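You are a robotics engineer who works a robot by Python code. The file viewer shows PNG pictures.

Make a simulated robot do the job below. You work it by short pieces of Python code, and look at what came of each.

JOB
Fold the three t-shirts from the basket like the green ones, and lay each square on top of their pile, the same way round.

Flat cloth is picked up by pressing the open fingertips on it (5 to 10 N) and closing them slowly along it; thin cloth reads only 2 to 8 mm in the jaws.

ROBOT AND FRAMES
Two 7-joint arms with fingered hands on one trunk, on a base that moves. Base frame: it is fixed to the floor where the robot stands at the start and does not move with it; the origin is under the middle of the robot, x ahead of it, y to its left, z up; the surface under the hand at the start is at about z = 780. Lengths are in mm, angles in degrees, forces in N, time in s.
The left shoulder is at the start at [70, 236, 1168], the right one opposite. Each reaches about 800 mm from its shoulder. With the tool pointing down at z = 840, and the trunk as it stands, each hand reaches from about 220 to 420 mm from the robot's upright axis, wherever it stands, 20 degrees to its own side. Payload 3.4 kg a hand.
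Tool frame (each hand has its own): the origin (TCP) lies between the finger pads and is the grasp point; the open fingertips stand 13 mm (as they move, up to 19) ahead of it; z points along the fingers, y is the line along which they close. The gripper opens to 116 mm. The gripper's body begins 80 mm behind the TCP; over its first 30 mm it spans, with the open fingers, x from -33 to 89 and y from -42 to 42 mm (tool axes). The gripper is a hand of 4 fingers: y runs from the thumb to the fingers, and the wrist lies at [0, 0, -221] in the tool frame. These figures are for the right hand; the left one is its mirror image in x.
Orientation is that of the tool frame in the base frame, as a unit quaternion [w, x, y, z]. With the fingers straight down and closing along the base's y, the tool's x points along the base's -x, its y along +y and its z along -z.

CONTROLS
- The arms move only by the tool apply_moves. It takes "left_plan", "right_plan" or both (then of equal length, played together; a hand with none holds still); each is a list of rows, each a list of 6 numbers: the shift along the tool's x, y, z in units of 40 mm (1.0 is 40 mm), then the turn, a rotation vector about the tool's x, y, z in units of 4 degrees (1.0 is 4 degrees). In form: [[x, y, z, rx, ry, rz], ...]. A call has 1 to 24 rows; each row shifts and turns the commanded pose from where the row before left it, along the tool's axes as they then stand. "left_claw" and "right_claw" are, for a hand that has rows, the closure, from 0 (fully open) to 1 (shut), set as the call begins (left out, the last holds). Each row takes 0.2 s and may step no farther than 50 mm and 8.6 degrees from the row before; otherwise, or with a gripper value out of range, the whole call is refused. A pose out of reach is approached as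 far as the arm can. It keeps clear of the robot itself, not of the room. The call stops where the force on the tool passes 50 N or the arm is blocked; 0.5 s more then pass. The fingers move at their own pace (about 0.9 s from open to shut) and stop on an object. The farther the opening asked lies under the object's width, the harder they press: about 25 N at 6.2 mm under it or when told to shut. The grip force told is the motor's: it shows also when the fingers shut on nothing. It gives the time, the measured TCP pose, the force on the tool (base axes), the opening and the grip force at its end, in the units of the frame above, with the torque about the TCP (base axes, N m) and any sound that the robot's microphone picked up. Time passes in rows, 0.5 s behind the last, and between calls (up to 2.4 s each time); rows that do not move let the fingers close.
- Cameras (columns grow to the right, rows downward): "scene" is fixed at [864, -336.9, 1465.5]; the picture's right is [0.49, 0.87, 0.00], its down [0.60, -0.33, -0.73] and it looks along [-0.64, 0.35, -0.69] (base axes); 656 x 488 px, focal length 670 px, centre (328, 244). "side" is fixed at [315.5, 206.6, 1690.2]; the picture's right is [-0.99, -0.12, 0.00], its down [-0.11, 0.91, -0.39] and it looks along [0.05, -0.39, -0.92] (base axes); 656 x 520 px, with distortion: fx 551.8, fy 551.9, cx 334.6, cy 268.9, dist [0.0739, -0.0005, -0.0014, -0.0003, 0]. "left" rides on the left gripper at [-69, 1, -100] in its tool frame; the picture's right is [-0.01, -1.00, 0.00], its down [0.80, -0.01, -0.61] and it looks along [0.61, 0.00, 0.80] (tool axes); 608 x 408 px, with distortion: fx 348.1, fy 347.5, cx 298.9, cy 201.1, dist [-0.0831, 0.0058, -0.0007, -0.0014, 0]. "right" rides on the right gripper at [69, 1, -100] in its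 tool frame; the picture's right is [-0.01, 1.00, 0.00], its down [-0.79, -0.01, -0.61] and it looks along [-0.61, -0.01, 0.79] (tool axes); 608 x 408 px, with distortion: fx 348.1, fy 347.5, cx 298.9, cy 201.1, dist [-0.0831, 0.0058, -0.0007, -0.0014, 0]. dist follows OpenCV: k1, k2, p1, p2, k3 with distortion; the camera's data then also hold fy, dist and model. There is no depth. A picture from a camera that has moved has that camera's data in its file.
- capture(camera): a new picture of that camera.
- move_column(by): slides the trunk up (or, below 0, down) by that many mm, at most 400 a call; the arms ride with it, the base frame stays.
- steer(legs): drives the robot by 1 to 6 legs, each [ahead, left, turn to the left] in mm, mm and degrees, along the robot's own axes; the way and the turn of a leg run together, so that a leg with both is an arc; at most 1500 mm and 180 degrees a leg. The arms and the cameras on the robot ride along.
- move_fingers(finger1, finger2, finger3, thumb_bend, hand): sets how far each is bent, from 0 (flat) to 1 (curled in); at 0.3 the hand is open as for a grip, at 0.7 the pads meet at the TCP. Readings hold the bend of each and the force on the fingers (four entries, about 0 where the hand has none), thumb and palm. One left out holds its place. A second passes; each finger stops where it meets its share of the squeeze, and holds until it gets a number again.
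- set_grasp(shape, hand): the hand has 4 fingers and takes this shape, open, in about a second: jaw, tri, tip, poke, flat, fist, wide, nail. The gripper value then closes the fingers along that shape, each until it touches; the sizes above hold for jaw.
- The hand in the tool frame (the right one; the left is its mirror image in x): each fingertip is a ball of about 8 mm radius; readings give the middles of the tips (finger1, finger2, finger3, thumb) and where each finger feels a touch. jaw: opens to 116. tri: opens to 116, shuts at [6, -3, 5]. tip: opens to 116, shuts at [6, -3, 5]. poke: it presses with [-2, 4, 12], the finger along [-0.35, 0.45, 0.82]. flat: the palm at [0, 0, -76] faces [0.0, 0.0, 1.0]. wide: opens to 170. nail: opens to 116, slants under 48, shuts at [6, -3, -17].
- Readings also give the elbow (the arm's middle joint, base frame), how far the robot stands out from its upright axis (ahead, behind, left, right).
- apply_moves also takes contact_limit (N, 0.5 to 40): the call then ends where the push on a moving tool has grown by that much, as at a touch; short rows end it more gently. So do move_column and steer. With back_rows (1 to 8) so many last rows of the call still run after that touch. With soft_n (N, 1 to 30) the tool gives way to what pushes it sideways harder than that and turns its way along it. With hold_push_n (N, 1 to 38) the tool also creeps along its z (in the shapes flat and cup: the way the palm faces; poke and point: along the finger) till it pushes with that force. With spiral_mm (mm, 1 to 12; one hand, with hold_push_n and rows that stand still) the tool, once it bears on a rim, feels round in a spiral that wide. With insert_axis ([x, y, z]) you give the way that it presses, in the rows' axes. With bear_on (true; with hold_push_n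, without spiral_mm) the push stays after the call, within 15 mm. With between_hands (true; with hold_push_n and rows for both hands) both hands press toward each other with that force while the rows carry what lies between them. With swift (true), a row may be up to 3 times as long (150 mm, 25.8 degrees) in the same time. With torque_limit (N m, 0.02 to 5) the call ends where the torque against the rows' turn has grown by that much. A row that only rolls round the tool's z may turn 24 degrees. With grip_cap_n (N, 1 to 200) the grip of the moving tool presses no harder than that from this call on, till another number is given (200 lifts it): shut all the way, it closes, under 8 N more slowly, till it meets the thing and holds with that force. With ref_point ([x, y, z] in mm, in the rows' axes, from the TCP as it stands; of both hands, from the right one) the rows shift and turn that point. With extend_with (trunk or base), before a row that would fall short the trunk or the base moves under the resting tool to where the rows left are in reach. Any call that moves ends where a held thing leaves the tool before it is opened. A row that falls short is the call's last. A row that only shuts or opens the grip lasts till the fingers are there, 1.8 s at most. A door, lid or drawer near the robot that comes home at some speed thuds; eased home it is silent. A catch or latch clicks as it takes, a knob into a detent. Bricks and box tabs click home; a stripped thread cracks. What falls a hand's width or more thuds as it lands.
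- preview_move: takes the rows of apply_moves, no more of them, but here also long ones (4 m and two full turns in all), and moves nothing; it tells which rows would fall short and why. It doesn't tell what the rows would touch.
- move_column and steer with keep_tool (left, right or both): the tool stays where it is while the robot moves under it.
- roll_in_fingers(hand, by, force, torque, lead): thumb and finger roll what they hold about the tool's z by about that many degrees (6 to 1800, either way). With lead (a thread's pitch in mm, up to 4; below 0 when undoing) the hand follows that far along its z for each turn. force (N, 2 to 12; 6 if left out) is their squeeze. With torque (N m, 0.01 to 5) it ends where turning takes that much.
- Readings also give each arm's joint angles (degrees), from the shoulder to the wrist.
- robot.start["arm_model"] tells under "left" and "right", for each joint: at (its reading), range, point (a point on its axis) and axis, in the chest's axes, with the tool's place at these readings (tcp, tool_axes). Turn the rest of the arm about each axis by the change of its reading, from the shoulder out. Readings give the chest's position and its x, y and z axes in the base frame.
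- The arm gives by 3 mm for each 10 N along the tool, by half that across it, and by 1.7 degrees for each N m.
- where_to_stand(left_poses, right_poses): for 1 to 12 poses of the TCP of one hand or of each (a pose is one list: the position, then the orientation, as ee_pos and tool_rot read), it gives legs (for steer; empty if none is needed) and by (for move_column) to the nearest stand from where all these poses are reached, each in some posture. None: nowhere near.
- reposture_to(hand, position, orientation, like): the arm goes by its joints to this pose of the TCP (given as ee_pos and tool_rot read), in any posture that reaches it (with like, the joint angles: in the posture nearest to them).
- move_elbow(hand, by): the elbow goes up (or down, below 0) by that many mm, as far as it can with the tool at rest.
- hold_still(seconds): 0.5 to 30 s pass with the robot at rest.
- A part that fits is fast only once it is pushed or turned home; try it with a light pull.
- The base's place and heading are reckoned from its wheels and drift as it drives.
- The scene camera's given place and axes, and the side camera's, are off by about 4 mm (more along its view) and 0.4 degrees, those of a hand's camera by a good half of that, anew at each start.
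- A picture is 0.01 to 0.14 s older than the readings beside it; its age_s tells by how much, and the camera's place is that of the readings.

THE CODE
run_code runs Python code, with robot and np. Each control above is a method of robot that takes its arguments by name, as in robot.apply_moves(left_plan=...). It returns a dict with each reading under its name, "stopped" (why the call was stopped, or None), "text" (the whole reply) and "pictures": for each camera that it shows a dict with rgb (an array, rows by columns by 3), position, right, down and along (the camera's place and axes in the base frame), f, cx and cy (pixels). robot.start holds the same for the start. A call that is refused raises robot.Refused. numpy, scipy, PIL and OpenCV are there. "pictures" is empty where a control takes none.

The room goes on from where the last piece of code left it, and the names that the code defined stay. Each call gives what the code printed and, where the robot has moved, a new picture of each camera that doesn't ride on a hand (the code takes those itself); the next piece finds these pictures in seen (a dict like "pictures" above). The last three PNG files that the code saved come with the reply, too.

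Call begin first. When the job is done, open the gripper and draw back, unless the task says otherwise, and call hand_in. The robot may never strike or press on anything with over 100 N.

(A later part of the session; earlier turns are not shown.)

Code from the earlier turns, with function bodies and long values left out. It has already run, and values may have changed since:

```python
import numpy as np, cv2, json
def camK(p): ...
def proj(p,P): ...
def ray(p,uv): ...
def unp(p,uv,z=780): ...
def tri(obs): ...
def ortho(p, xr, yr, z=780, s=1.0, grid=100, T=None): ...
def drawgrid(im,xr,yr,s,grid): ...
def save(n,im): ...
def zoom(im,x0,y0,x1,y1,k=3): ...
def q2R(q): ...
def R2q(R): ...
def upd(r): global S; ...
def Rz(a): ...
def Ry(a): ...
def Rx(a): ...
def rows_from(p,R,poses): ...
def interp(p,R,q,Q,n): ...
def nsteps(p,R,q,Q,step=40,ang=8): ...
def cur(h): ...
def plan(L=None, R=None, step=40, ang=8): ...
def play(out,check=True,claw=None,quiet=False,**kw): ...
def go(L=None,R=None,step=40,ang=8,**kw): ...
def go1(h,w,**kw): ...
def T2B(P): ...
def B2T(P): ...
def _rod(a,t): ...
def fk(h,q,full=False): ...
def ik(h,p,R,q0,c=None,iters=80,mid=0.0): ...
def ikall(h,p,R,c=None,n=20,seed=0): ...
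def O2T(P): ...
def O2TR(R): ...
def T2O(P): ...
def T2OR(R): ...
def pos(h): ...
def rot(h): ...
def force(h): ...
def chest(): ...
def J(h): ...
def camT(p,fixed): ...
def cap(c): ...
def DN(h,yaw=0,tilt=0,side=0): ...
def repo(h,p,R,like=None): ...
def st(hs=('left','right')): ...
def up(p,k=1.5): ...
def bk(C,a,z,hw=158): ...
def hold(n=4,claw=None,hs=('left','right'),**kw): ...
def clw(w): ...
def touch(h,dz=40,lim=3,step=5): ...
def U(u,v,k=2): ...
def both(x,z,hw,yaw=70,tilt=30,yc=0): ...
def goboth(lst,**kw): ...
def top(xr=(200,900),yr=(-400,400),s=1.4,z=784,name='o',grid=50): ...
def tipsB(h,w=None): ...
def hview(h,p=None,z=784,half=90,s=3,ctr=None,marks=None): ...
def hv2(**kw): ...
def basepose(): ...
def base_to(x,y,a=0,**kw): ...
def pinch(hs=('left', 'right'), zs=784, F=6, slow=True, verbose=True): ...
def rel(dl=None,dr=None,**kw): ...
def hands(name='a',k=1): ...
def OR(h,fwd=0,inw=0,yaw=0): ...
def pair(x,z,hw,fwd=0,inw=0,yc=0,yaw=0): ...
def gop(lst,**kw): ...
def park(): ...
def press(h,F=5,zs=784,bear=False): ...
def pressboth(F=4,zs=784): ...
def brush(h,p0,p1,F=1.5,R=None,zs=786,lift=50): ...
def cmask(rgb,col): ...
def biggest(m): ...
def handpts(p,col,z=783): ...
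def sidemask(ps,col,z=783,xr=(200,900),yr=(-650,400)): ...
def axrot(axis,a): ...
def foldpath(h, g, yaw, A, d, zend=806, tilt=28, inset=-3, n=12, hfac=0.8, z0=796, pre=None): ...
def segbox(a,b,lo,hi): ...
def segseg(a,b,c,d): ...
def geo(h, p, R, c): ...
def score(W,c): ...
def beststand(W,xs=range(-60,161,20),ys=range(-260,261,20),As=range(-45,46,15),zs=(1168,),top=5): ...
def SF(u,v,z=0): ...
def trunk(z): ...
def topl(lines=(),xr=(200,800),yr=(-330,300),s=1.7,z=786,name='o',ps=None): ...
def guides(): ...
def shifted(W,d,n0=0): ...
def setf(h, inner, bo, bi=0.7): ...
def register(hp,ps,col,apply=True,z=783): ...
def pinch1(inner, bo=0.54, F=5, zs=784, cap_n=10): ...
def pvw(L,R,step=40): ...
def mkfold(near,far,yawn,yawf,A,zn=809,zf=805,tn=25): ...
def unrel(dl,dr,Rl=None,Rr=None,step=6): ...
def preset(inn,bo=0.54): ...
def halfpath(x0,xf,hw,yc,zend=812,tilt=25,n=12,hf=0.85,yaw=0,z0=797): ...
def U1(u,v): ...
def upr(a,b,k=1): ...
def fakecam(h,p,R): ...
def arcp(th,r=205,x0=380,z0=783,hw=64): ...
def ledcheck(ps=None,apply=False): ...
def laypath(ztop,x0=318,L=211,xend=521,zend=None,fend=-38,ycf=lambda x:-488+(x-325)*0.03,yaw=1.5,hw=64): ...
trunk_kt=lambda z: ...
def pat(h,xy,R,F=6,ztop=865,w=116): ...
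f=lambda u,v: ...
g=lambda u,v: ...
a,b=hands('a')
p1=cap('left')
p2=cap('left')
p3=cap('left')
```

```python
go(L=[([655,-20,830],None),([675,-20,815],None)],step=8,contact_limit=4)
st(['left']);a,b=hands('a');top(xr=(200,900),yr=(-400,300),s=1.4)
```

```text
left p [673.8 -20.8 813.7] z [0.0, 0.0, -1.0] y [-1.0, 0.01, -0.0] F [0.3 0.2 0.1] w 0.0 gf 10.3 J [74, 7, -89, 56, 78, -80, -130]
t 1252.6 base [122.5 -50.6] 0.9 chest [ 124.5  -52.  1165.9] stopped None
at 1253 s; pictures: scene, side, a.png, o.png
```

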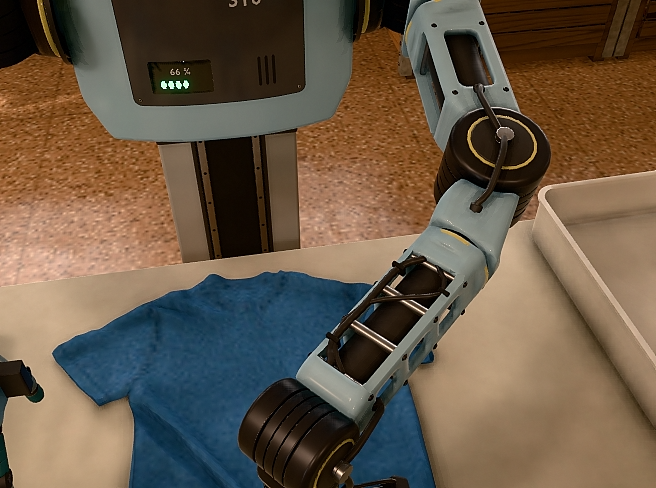

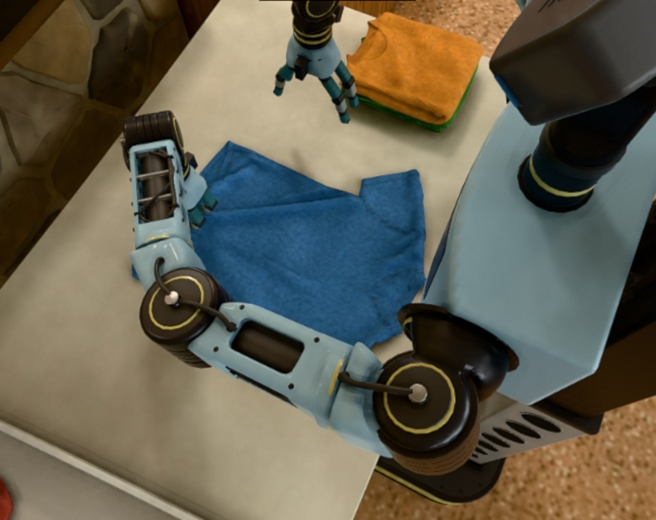

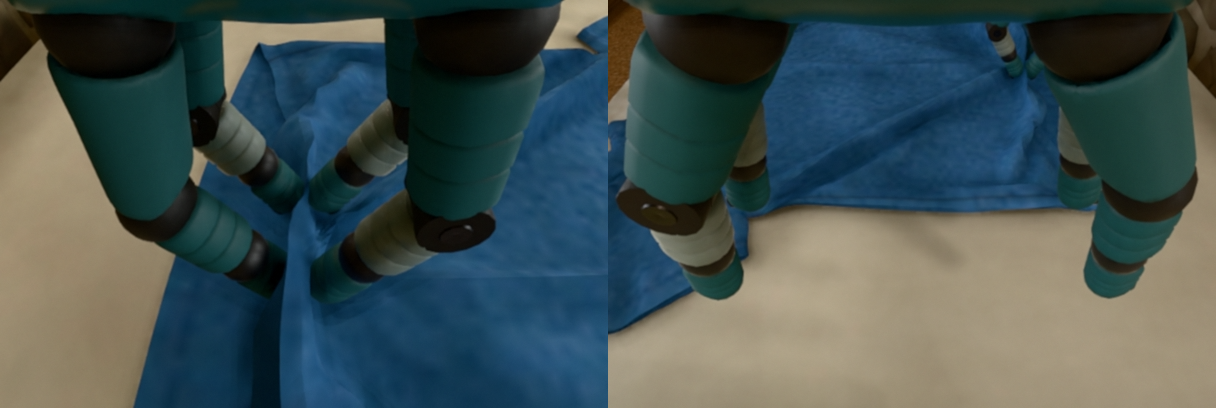

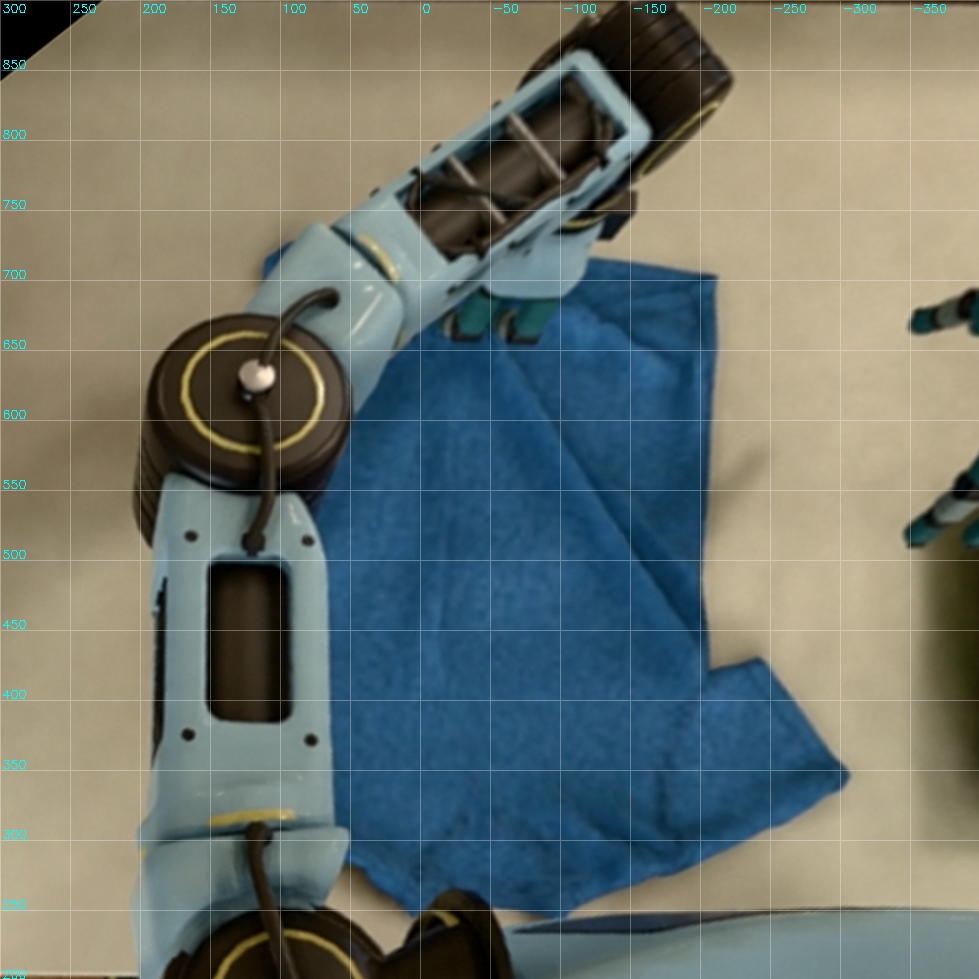

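```python
go(L=([672,-20,806],None),step=8)
hold(4,clw(40),hs=['left'])
rel([8,0,10],None,step=6,quiet=True);rel([5,0,60],None,step=15,quiet=True)
go(L=([560,150,950],OR('left')))
base_to(0,-50,0);park()
ps=top(xr=(200,800),yr=(-350,280),s=1.7)
```

```text
at 1264 s; pictures: scene, side, o.png
```

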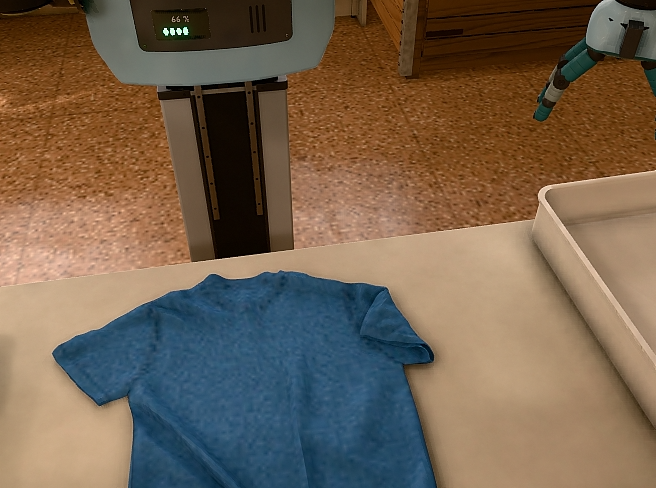

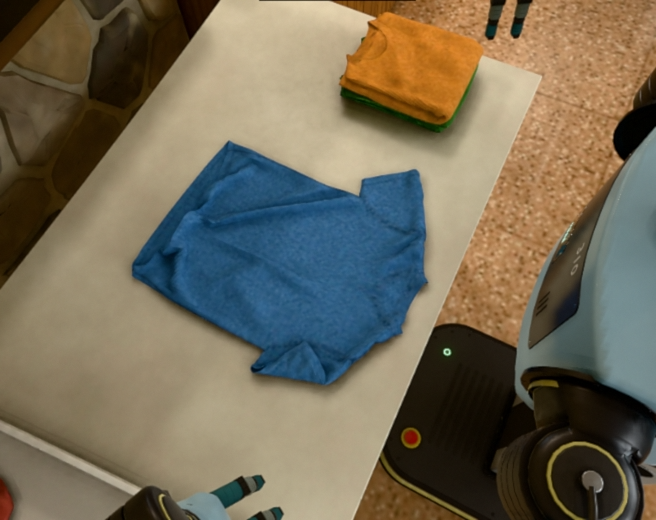

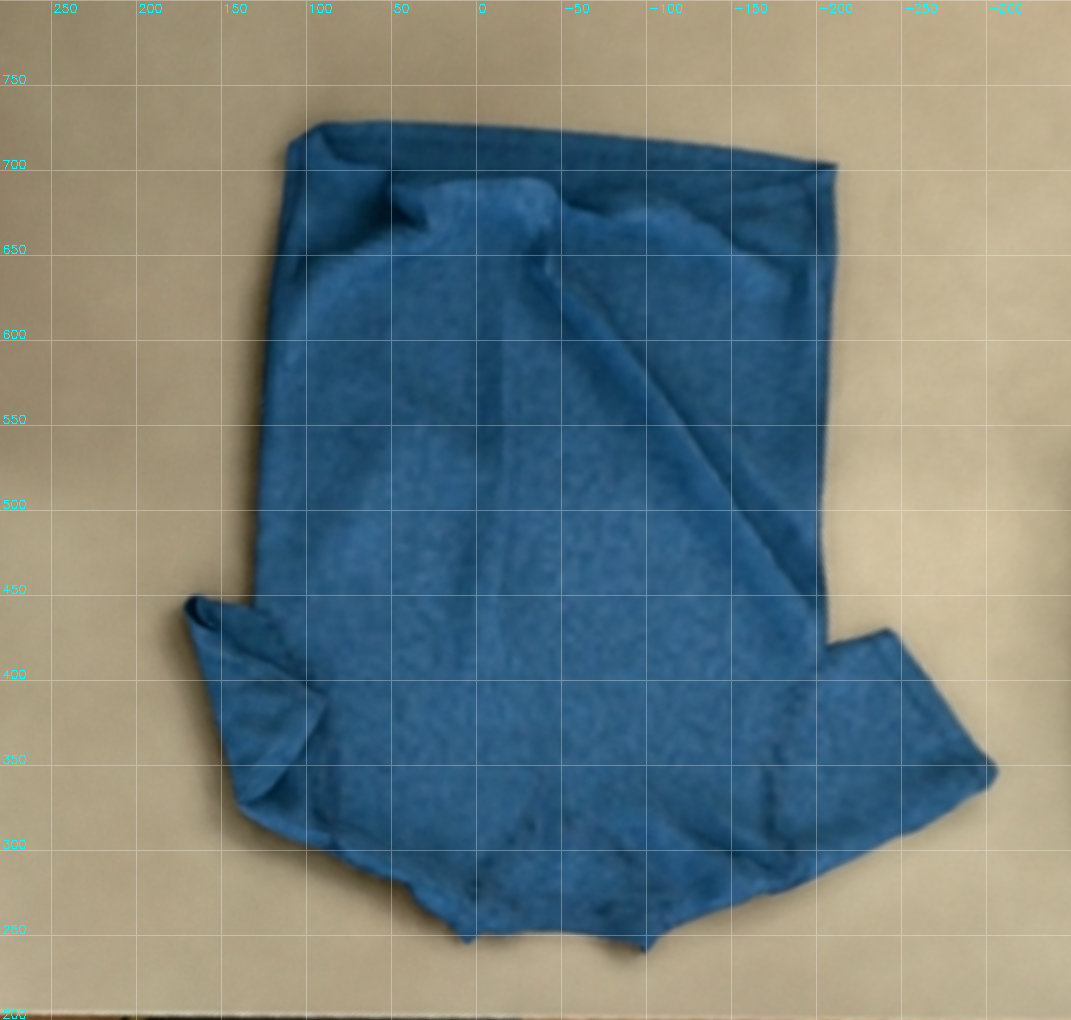

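```python
base_to(20,-30,0)
go(L=([395,75,880],DN('left',0)),R=([400,-75,880],OR('right',0,12)),claw={'left':1.0,'right':clw(70)})
press('right',7,bear=True)
print(pos('right'),force('right'))
p0=cap('left')
print(brush('left',(395,68),(355,235),F=1.0,R=DN('left',0)))
p1=cap('left');save('a',np.hstack([up(p0,1),up(p1,1)]))
```

```text
[399.8 -72.4 798.5] [ 0.3 -1.   6.8]
(np.float64(799.5), np.float64(796.3))
at 1283 s; pictures: scene, side, a.png
```

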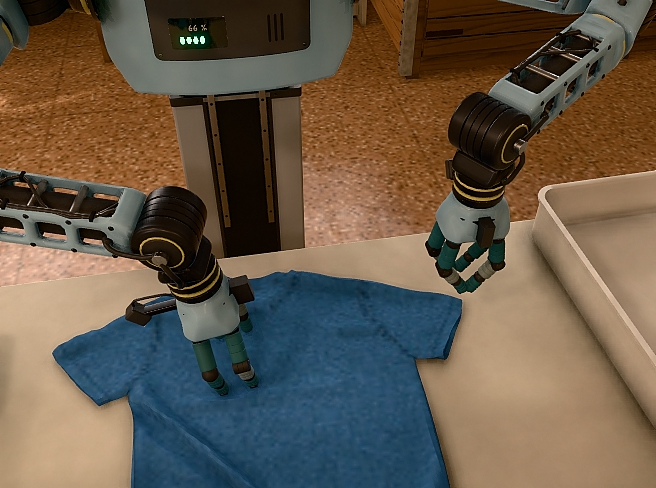

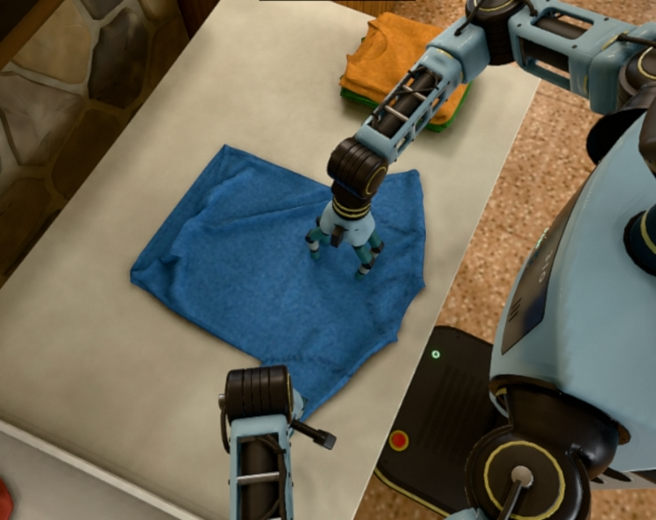

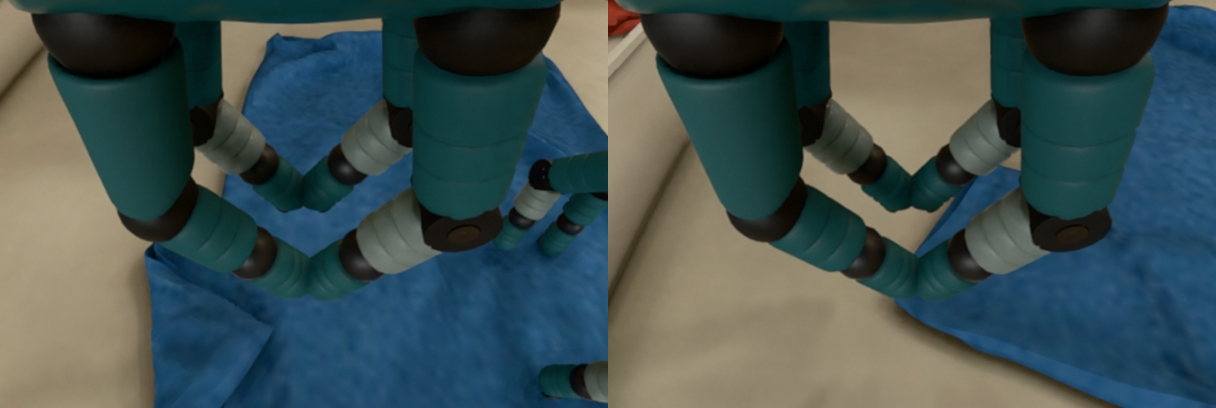

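```python
go(R=(pos('right')+[0,0,50],None),step=20)
go(L=([450,150,880],OR('left')))
base_to(140,-50,0)
go(L=([600,40,860],OR('left',10)),R=([470,-70,850],OR('right',0,12)))
press('right',7,bear=True)
print(brush('left',(615,5),(750,5),F=1.0,R=OR('left',15)))
p0=cap('left')
print(brush('left',(605,60),(750,85),F=1.0,R=OR('left',15)))
go(L=([650,110,900],OR('left',10)))
p1=cap('left');save('a',np.hstack([up(p0,1),up(p1,1)]))
```

```text
(np.float64(803.7), np.float64(798.2))
(np.float64(803.2), np.float64(799.9))
at 1313 s; pictures: scene, side, a.png
```

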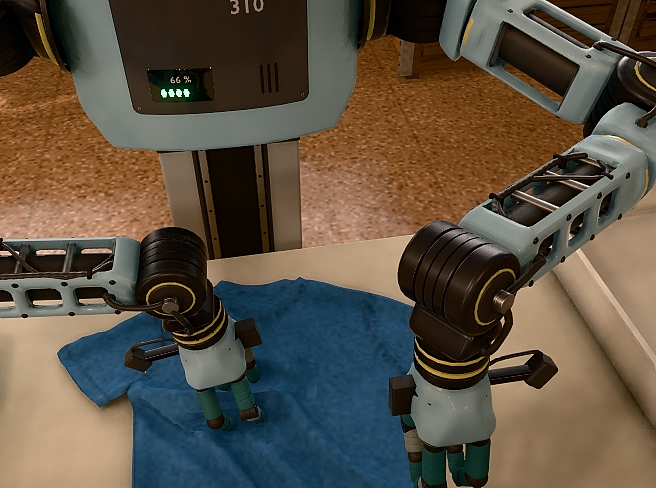

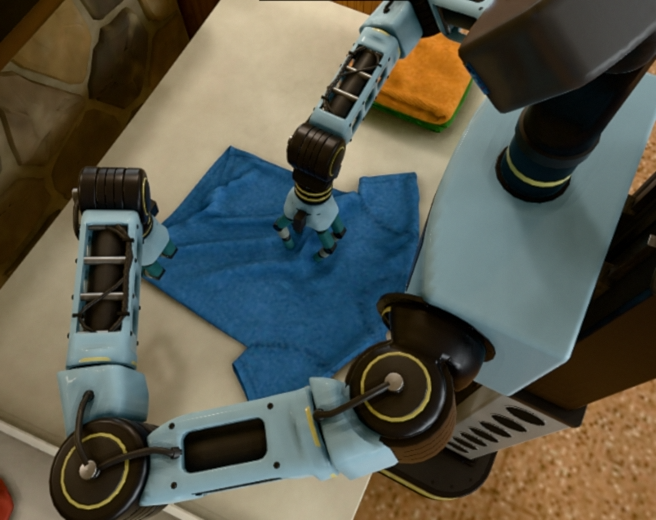

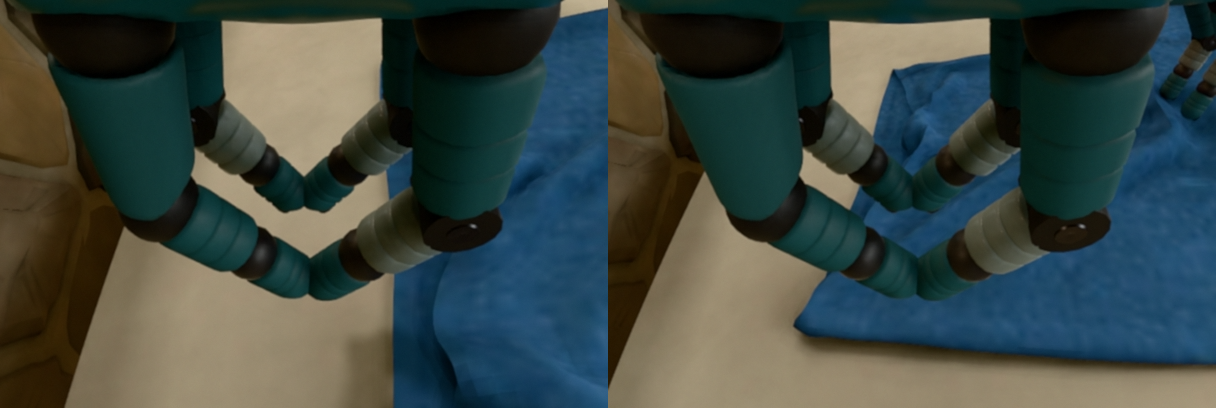

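```python
go(R=(pos('right')+[0,0,60],None),step=20)
go(R=([560,-170,870],OR('right',10)),claw=1.0)
go(L=([470,-20,850],OR('left',0,12)),claw=clw(70))
press('left',7,bear=True)
print(brush('right',(560,-110),(735,-130),F=1.0,R=OR('right',15)))
print(brush('right',(620,-60),(745,-60),F=1.0,R=OR('right',15)))
print(brush('right',(560,-160),(725,-185),F=1.0,R=OR('right',15)))
go(L=(pos('left')+[0,0,60],None),step=20)
gop([(520,950,200,0,0,-50)])
base_to(0,-50,0);park()
ps=top(xr=(200,800),yr=(-350,280),s=1.7)
```

```text
STOPPED stopped in row 3 (right hand): the held thing left the tool; the commanded pose is now the measured one
(np.float64(801.6), np.float64(799.7))
(np.float64(800.1), np.float64(801.5))
(np.float64(801.0), np.float64(797.6))
at 1357 s; pictures: scene, side, o.png
```

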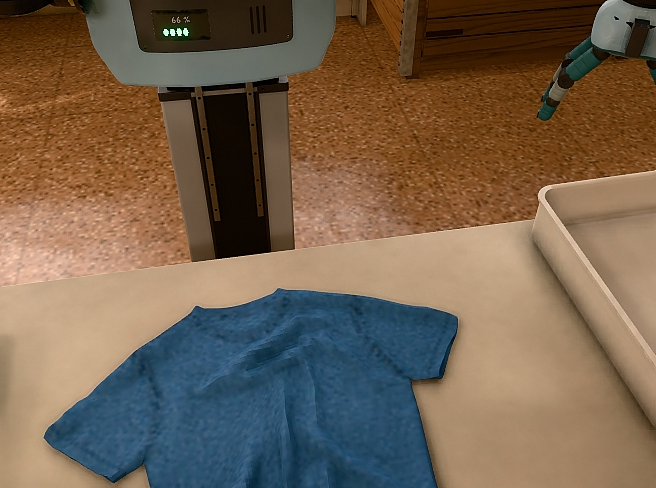

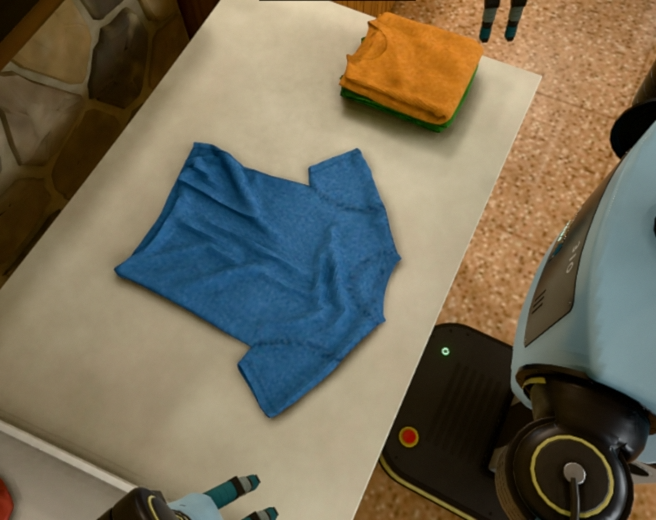

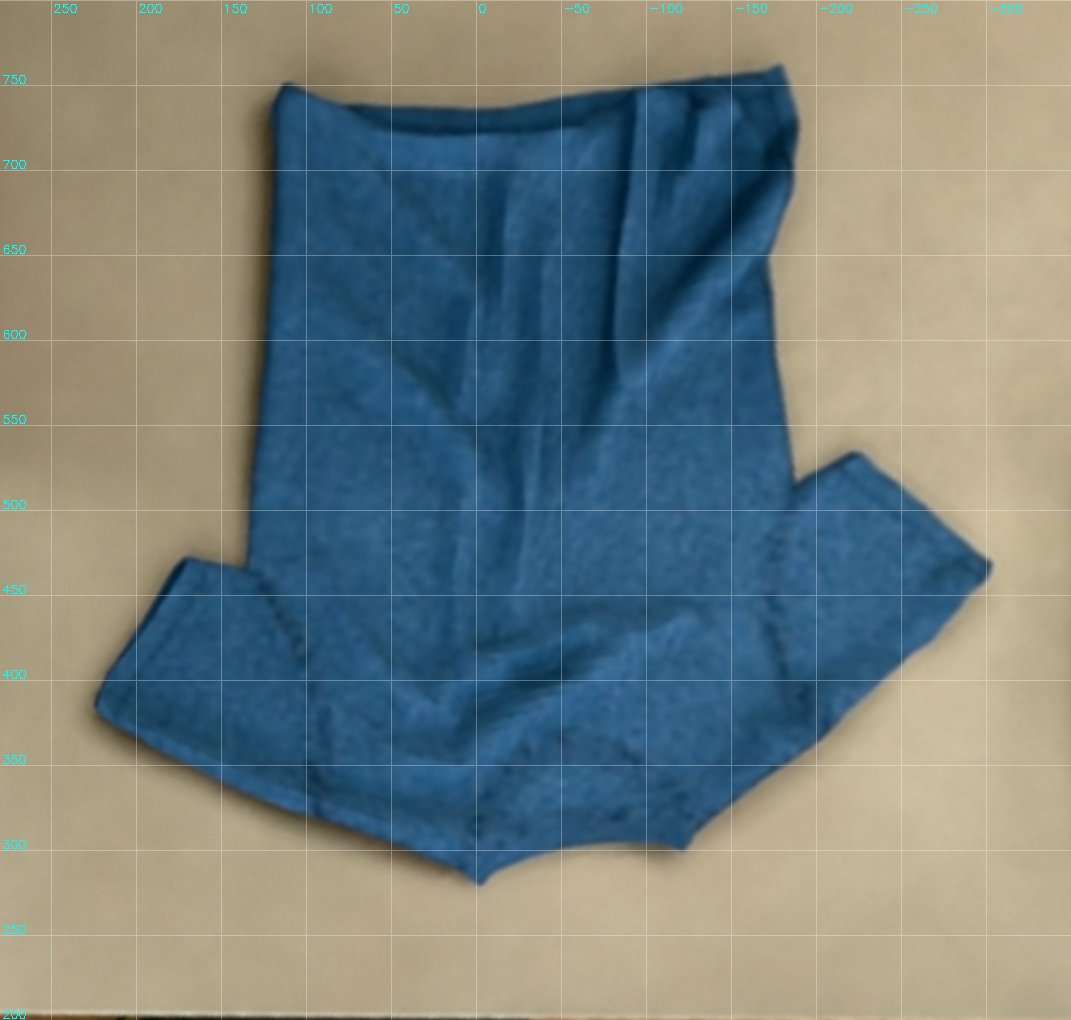

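```python
go(L=([340,72,860],OR('left')),R=([379,-175,860],OR('right',0,0,8)),claw=clw(20))
pressboth(2.5)
z=pos('left')[2],pos('right')[2]
go(L=([298,82,z[0]],OR('left')),R=([298,-176,z[1]],OR('right')),step=7,hold_push_n=2.5)
st()
rel([0,0,50],[0,0,50],step=15)
park()
ps=top(xr=(200,800),yr=(-350,280),s=1.7)
```

```text
left p [297.4  82.  795.1] z [-0.0, 0.0, -1.0] y [-1.0, 0.0, 0.0] F [ 1.  -0.8  1.5] w 13.9 gf 0.7 J [59, 50, -94, 131, 57, -84, -96]
right p [ 297.3 -175.4  795.2] z [0.01, 0.0, -1.0] y [-1.0, -0.0, -0.01] F [ 0.5 -0.2  3.9] w 21.4 gf 0.1 J [59, 49, -93, 131, 57, -84, -96]
t 1369.9 base [  0.3 -48.2] 0.9 chest [   1.3  -49.1 1171. ] stopped None
STOPPED stopped in row 4 (left hand): the held thing left the tool; the commanded pose is now the measured one
at 1374 s; pictures: scene, side, o.png
```

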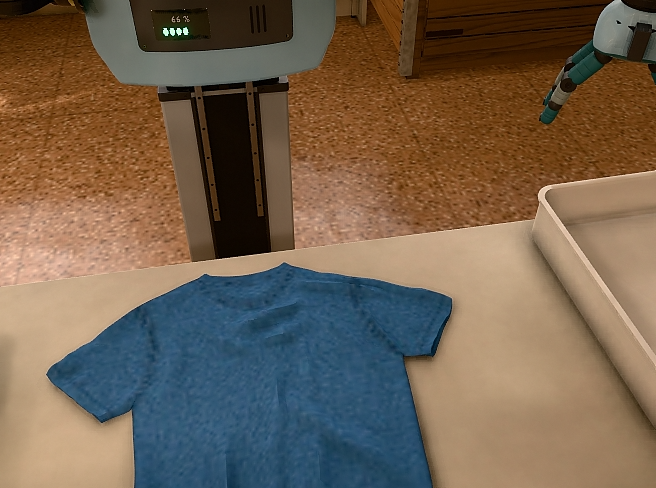

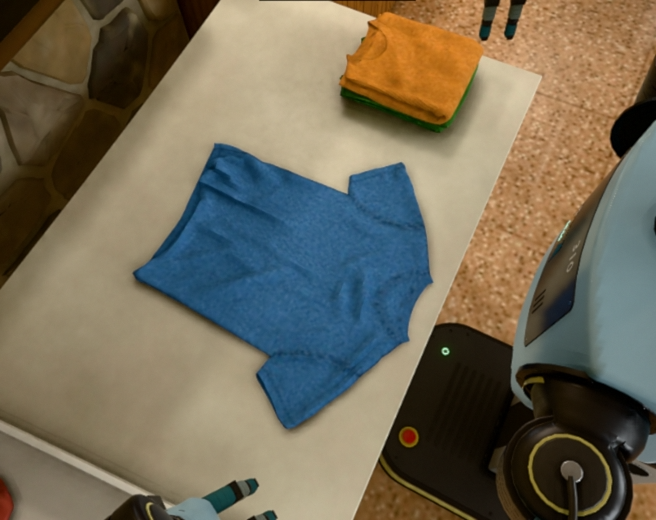

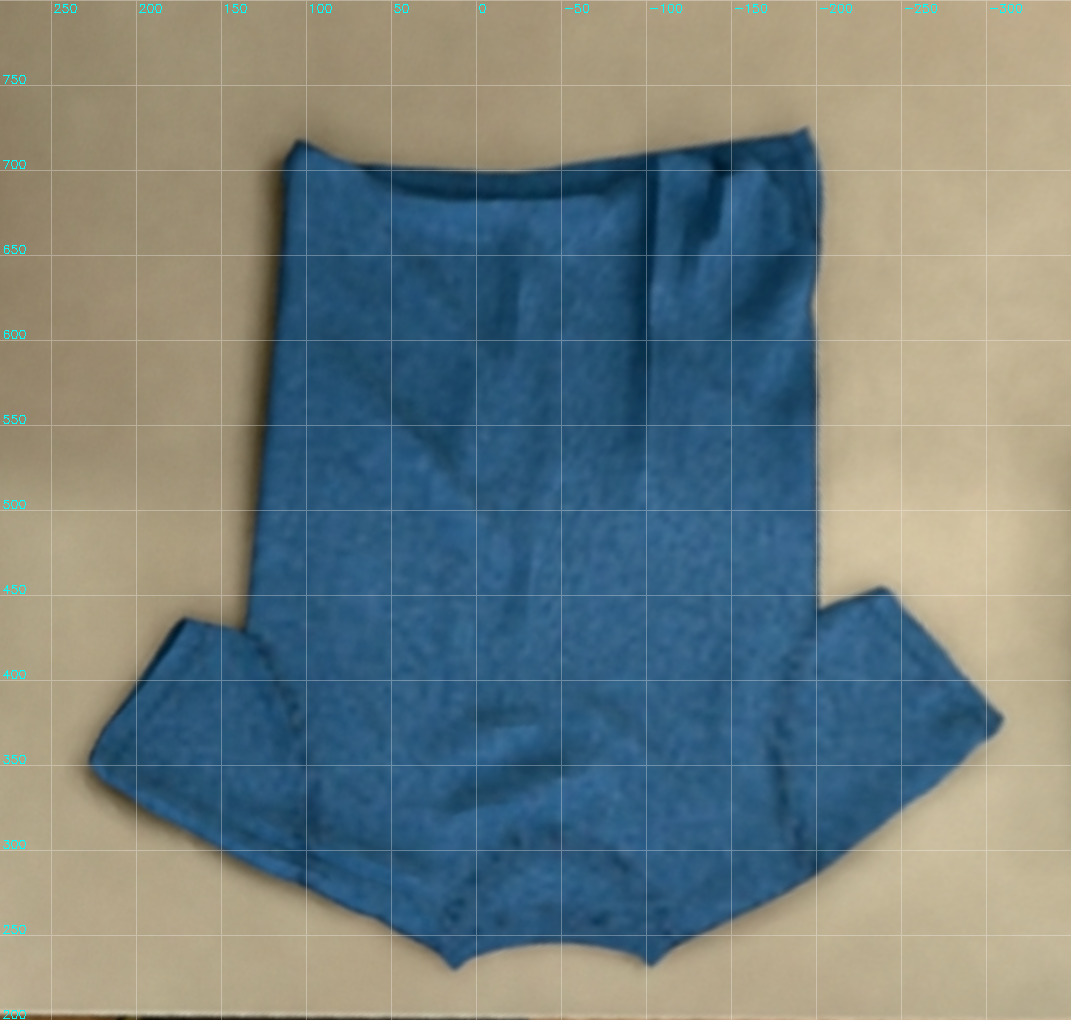

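```python
gop([(450,950,200,0,0,-45)],claw=clw(20))
base_to(140,-45,0)
go(L=([675,82,850],OR('left',5)),R=([688,-175,850],OR('right',5)))
pressboth(2.5)
z=pos('left')[2],pos('right')[2]
go(L=([679,108,z[0]],None),R=([685,-184,z[1]],None),step=4,hold_push_n=2.5)
st()
for i in range(2): r=rel([0,0,25],[0,0,25],step=10,quiet=True)
gop([(520,950,200,0,0,-45)],claw=0)
base_to(0,-45,0);park()
ps=top(xr=(200,800),yr=(-350,280),s=1.7)
```

```text
left p [678.7 108.4 797.5] z [0.09, -0.0, -1.0] y [-1.0, 0.0, -0.09] F [-1.1 -1.   1.9] w 20.3 gf 0.0 J [66, 31, -81, 79, 67, -79, -132]
right p [ 684.5 -182.3  797.6] z [0.09, 0.0, -1.0] y [-1.0, 0.0, -0.09] F [-0.2 -0.3  2.3] w 20.7 gf 0.1 J [66, 28, -80, 76, 66, -79, -132]
t 1386.7 base [134.6 -48.2] 1.0 chest [ 138.8  -45.2 1166.5] stopped None
at 1395 s; pictures: scene, side, o.png
```

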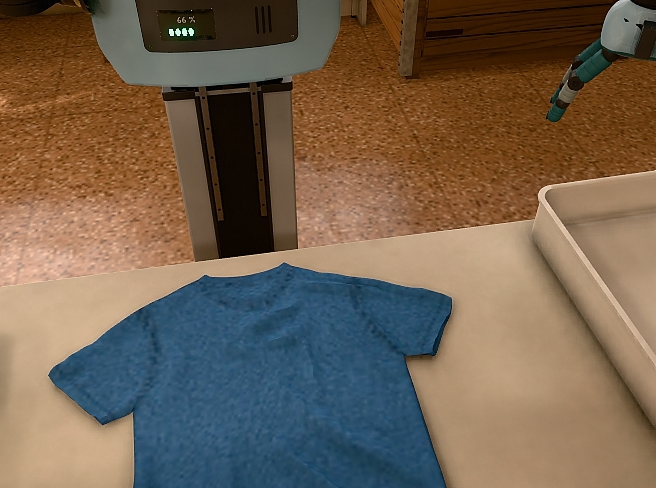

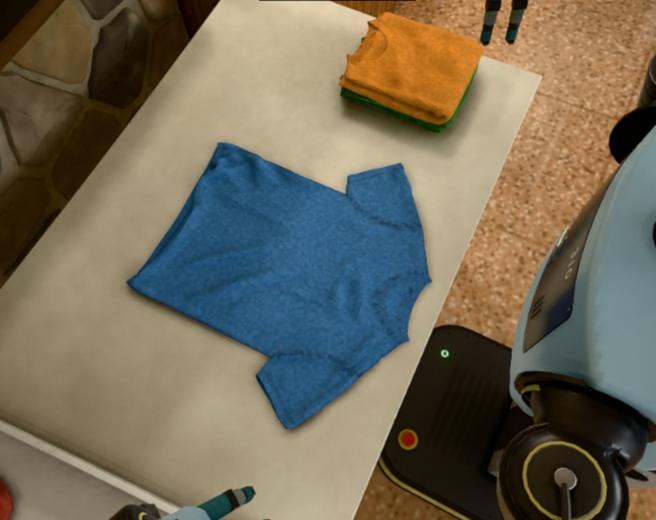

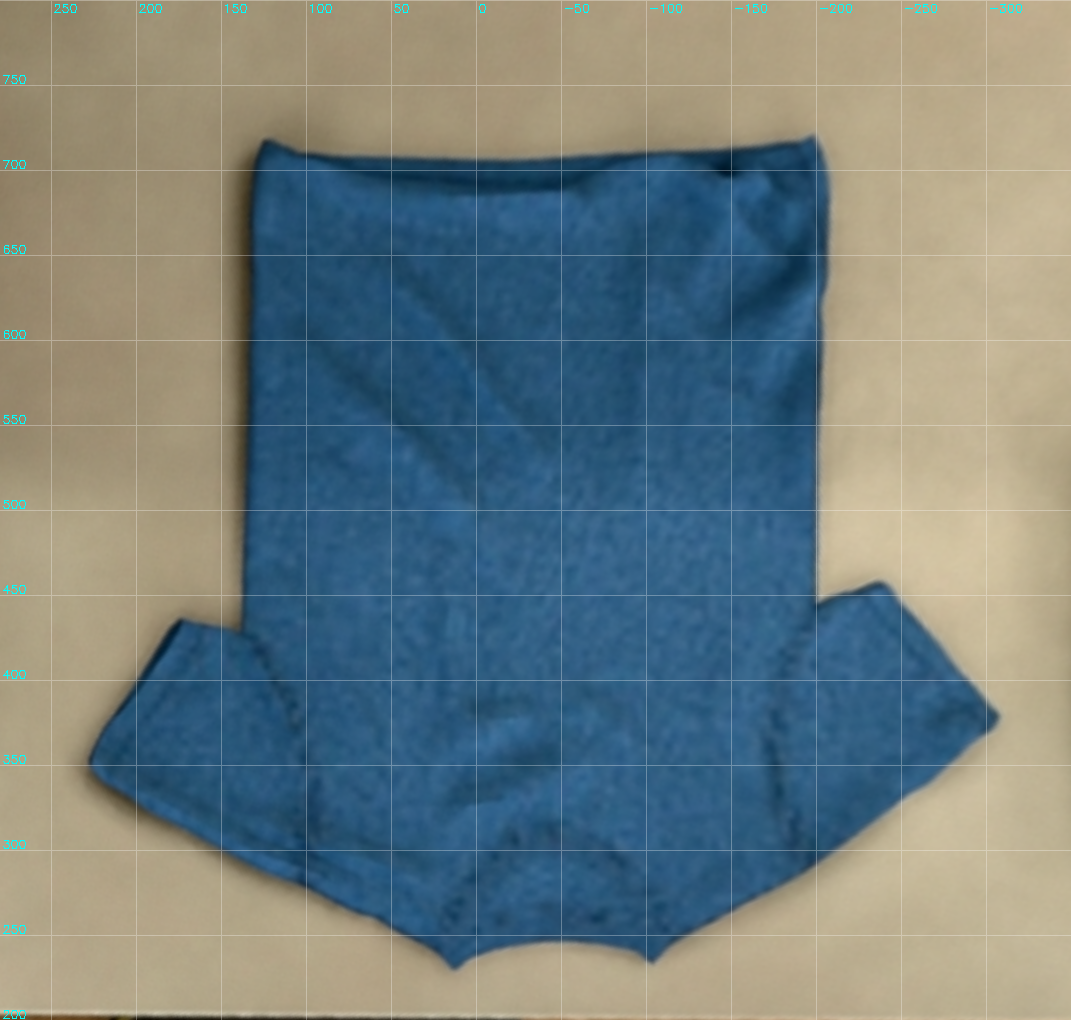

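```python
O=np.array([232,-43,0.]);ax=0.8;yc=-40
go(L=([380,60,960],DN('left',0)),R=([420,-260,960],DN('right',0)))
base_to(140,yc-138,10)
trunk(1130)
go(L=([440,-200,900],DN('left',30,-10)),R=([660,-220,900],DN('right',0)))
go(L=([404,-257,870],DN('left',41)),R=([672,-186,870],DN('right',0)))
a,b=cap('left'),cap('right')
register([a,b],ps,'blue')
inn={'left':'t','right':'f'}
preset(inn,0.54)
go(L=([404,-257,820],DN('left',41)),R=([672,-186,820],DN('right',0)),step=20)
st();hv2()
```

```text
reg [-8.8, -8.74, -1.25] n 1010 med 1.14
left p [ 402.1 -255.   821.1] z [0.0, -0.0, -1.0] y [0.65, -0.76, 0.0] F [ 1.5 -0.4  0. ] w 23.4 gf 0.1 J [72, -7, -95, 102, 72, -91, 52]
right p [ 673.5 -186.6  820. ] z [0.0, 0.0, -1.0] y [0.01, 1.0, 0.0] F [-0.3  0.1  0.2] w 24.1 gf 0.0 J [69, 24, -76, 80, 70, -92, -28]
t 1411.3 base [ 143.4 -171. ] 10.9 chest [ 142.2 -172.7 1130.7] stopped None
at 1411 s; pictures: scene, side, h.png
```

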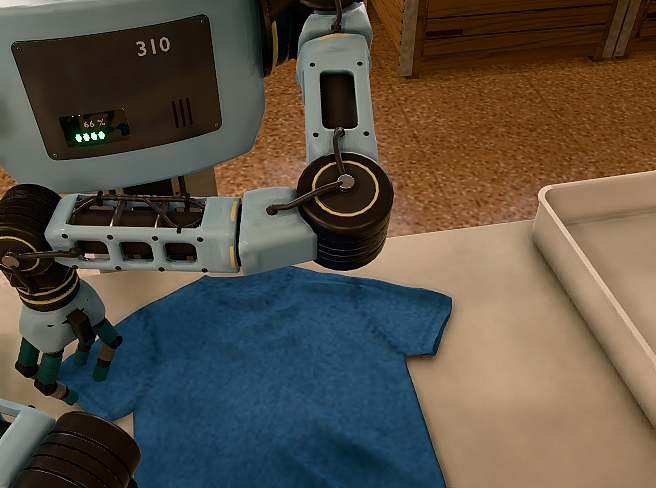

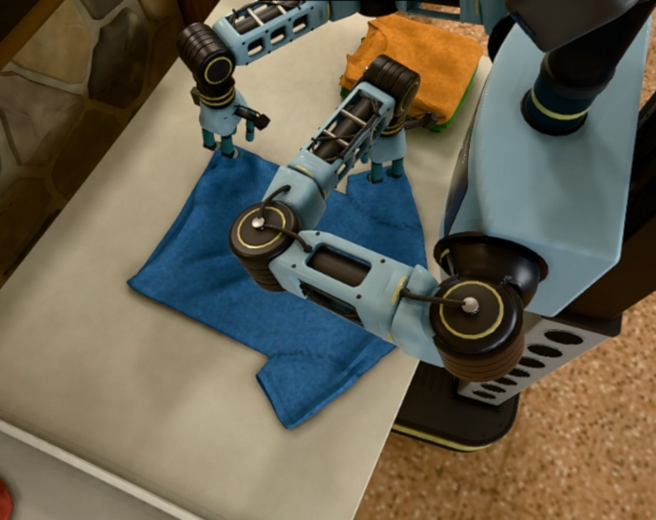

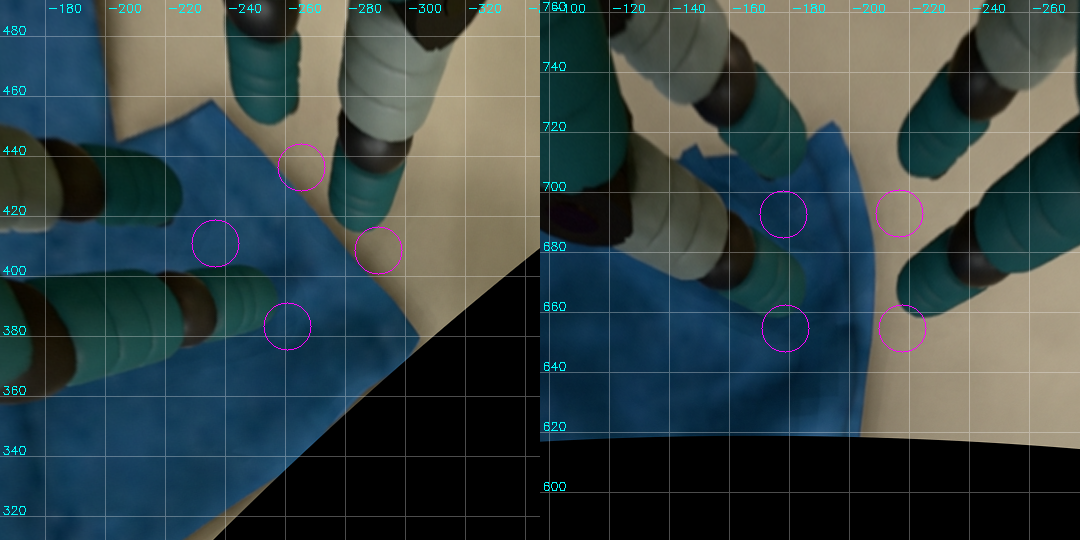

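```python
go(L=([405,-258,820],None),R=([673,-187,820],None),step=20)
pinch1(inn,F=7)
WL,WR=mkfold('left','right',41,0,SF(0,-96))
go(L=WL[:3],R=WR[:3],step=12)
st();hands('a')
```

```text
pressed {'left': (796.3, 4.6), 'right': (795.1, 8.0)} {'left': (0.0, [406.0, -257.9, 795.1]), 'right': (0.0, [670.8, -186.1, 795.3])}
["right hand would fall short: row 15 (row 15: the arm would meet the robot's body; short by 12.0 mm and 0.0 degrees; the last pose is in reach with the trunk moved by -50.0 mm; with extend_with the robot looks for a place from which the rows are in reach)"] 15
['right hand would fall short: row 15 (row 15: joint 2 at its end (1 is at the shoulder); short by 11.0 mm and 0.0 degrees; the last pose is in reach with the trunk moved by -50.0 mm; with extend_with the robot looks for a place from which the rows are in reach)'] 15
['right hand would fall short: row 15 (row 15: joint 2 at its end (1 is at the shoulder); short by 11.0 mm and 0.0 degrees; the last pose is in reach with the trunk moved by -50.0 mm; with extend_with the robot looks for a place from which the rows are in reach)'] 15
ok 15
22 15 0
left p [ 405.7 -214.5  867.4] z [-0.37, -0.13, -0.92] y [0.38, -0.93, -0.02] F [-0.1  0.9 -0.1] w 0.0 gf 10.5 J [69, 6, -83, 102, 93, -93, 19]
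right p [ 670.5 -168.5  826.1] z [-0.01, -0.08, -1.0] y [0.0, 1.0, -0.08] F [0.5 0.7 0.4] w 0.0 gf 10.1 J [72, 17, -78, 74, 70, -95, -27]
t 1420.7 base [ 143.4 -171. ] 10.9 chest [ 143.  -172.2 1132. ] stopped None
at 1421 s; pictures: scene, side, a.png
```

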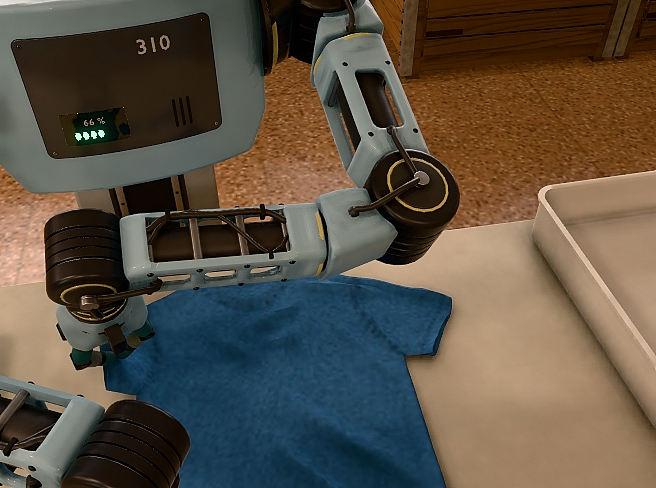

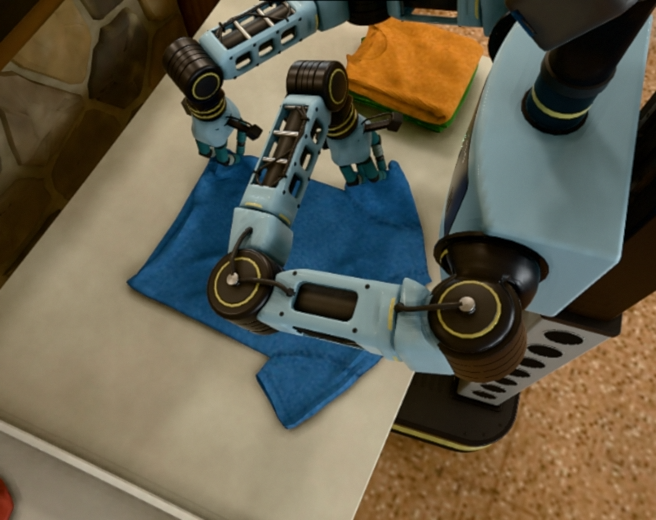

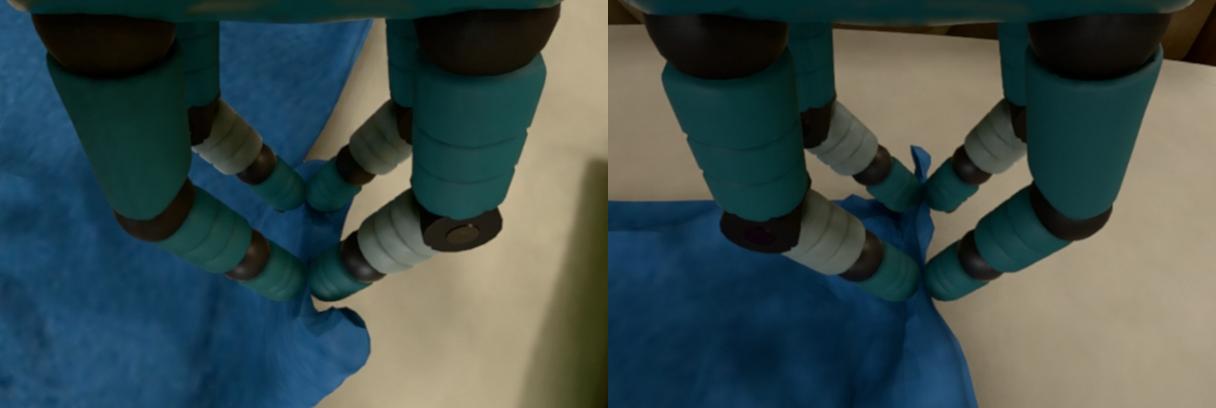

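```python
go(L=WL[3:],R=WR[3:],step=12,check=False)
st();topl(guides())
```

```text
left p [402.6 -13.1 811. ] z [-0.33, -0.42, -0.84] y [-0.47, -0.7, 0.54] F [-0.2 -0.7 -0.7] w 0.0 gf 10.4 J [48, 57, -70, 122, 94, -80, -75]
right p [669.5 -79.7 805.3] z [0.01, -0.26, -0.97] y [-0.03, 0.97, -0.26] F [0.3 0.2 0.5] w 0.0 gf 10.3 J [75, -15, -83, 31, 64, -95, -36]
t 1430.4 base [ 143.4 -171. ] 10.9 chest [ 141.7 -170.4 1133.2] stopped None
at 1430 s; pictures: scene, side, o.png
```

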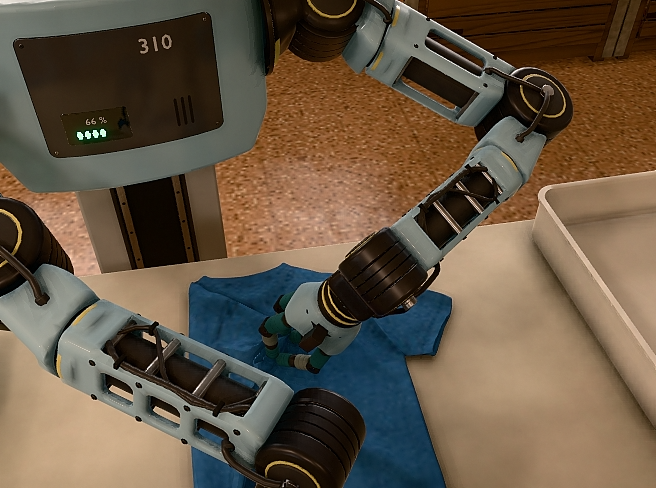

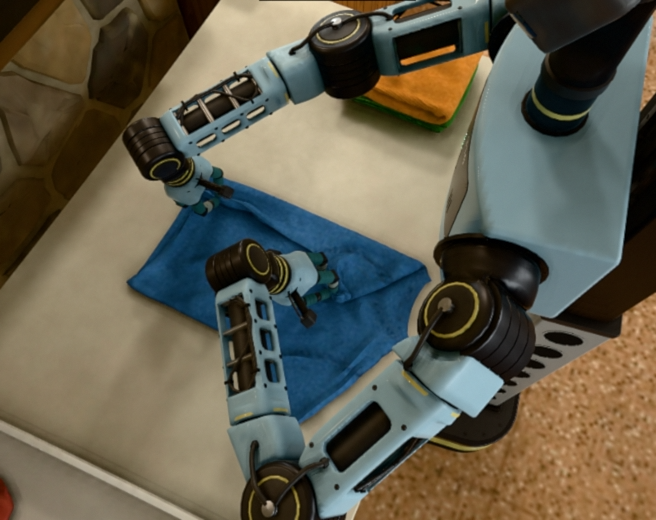

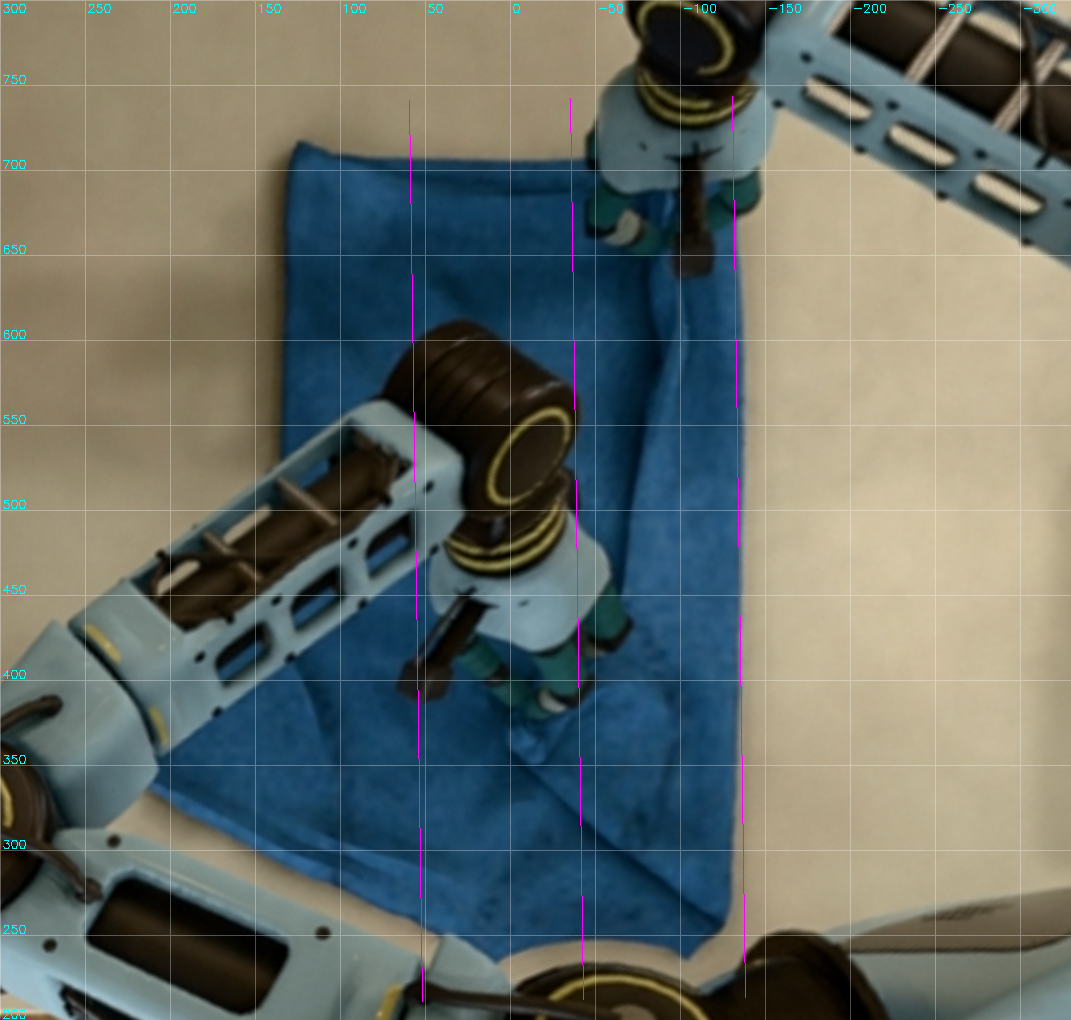

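```python
for h in inn: setf(h,inn[h],0.6)
unrel([11,19,3],[0,20,3])
for i in range(2): rel([0,4,30],[0,0,30],step=12,quiet=True)
go(L=([440,60,930],DN('left',-10)),R=([640,-200,930],DN('right',0)),claw=0)
base_to(20,-60,0);trunk(1160);park()
ps=topl(guides())
```

```text
stopped in row 4 (left hand): the held thing left the tool; the commanded pose is now the measured one
at 1448 s; pictures: scene, side, o.png
```

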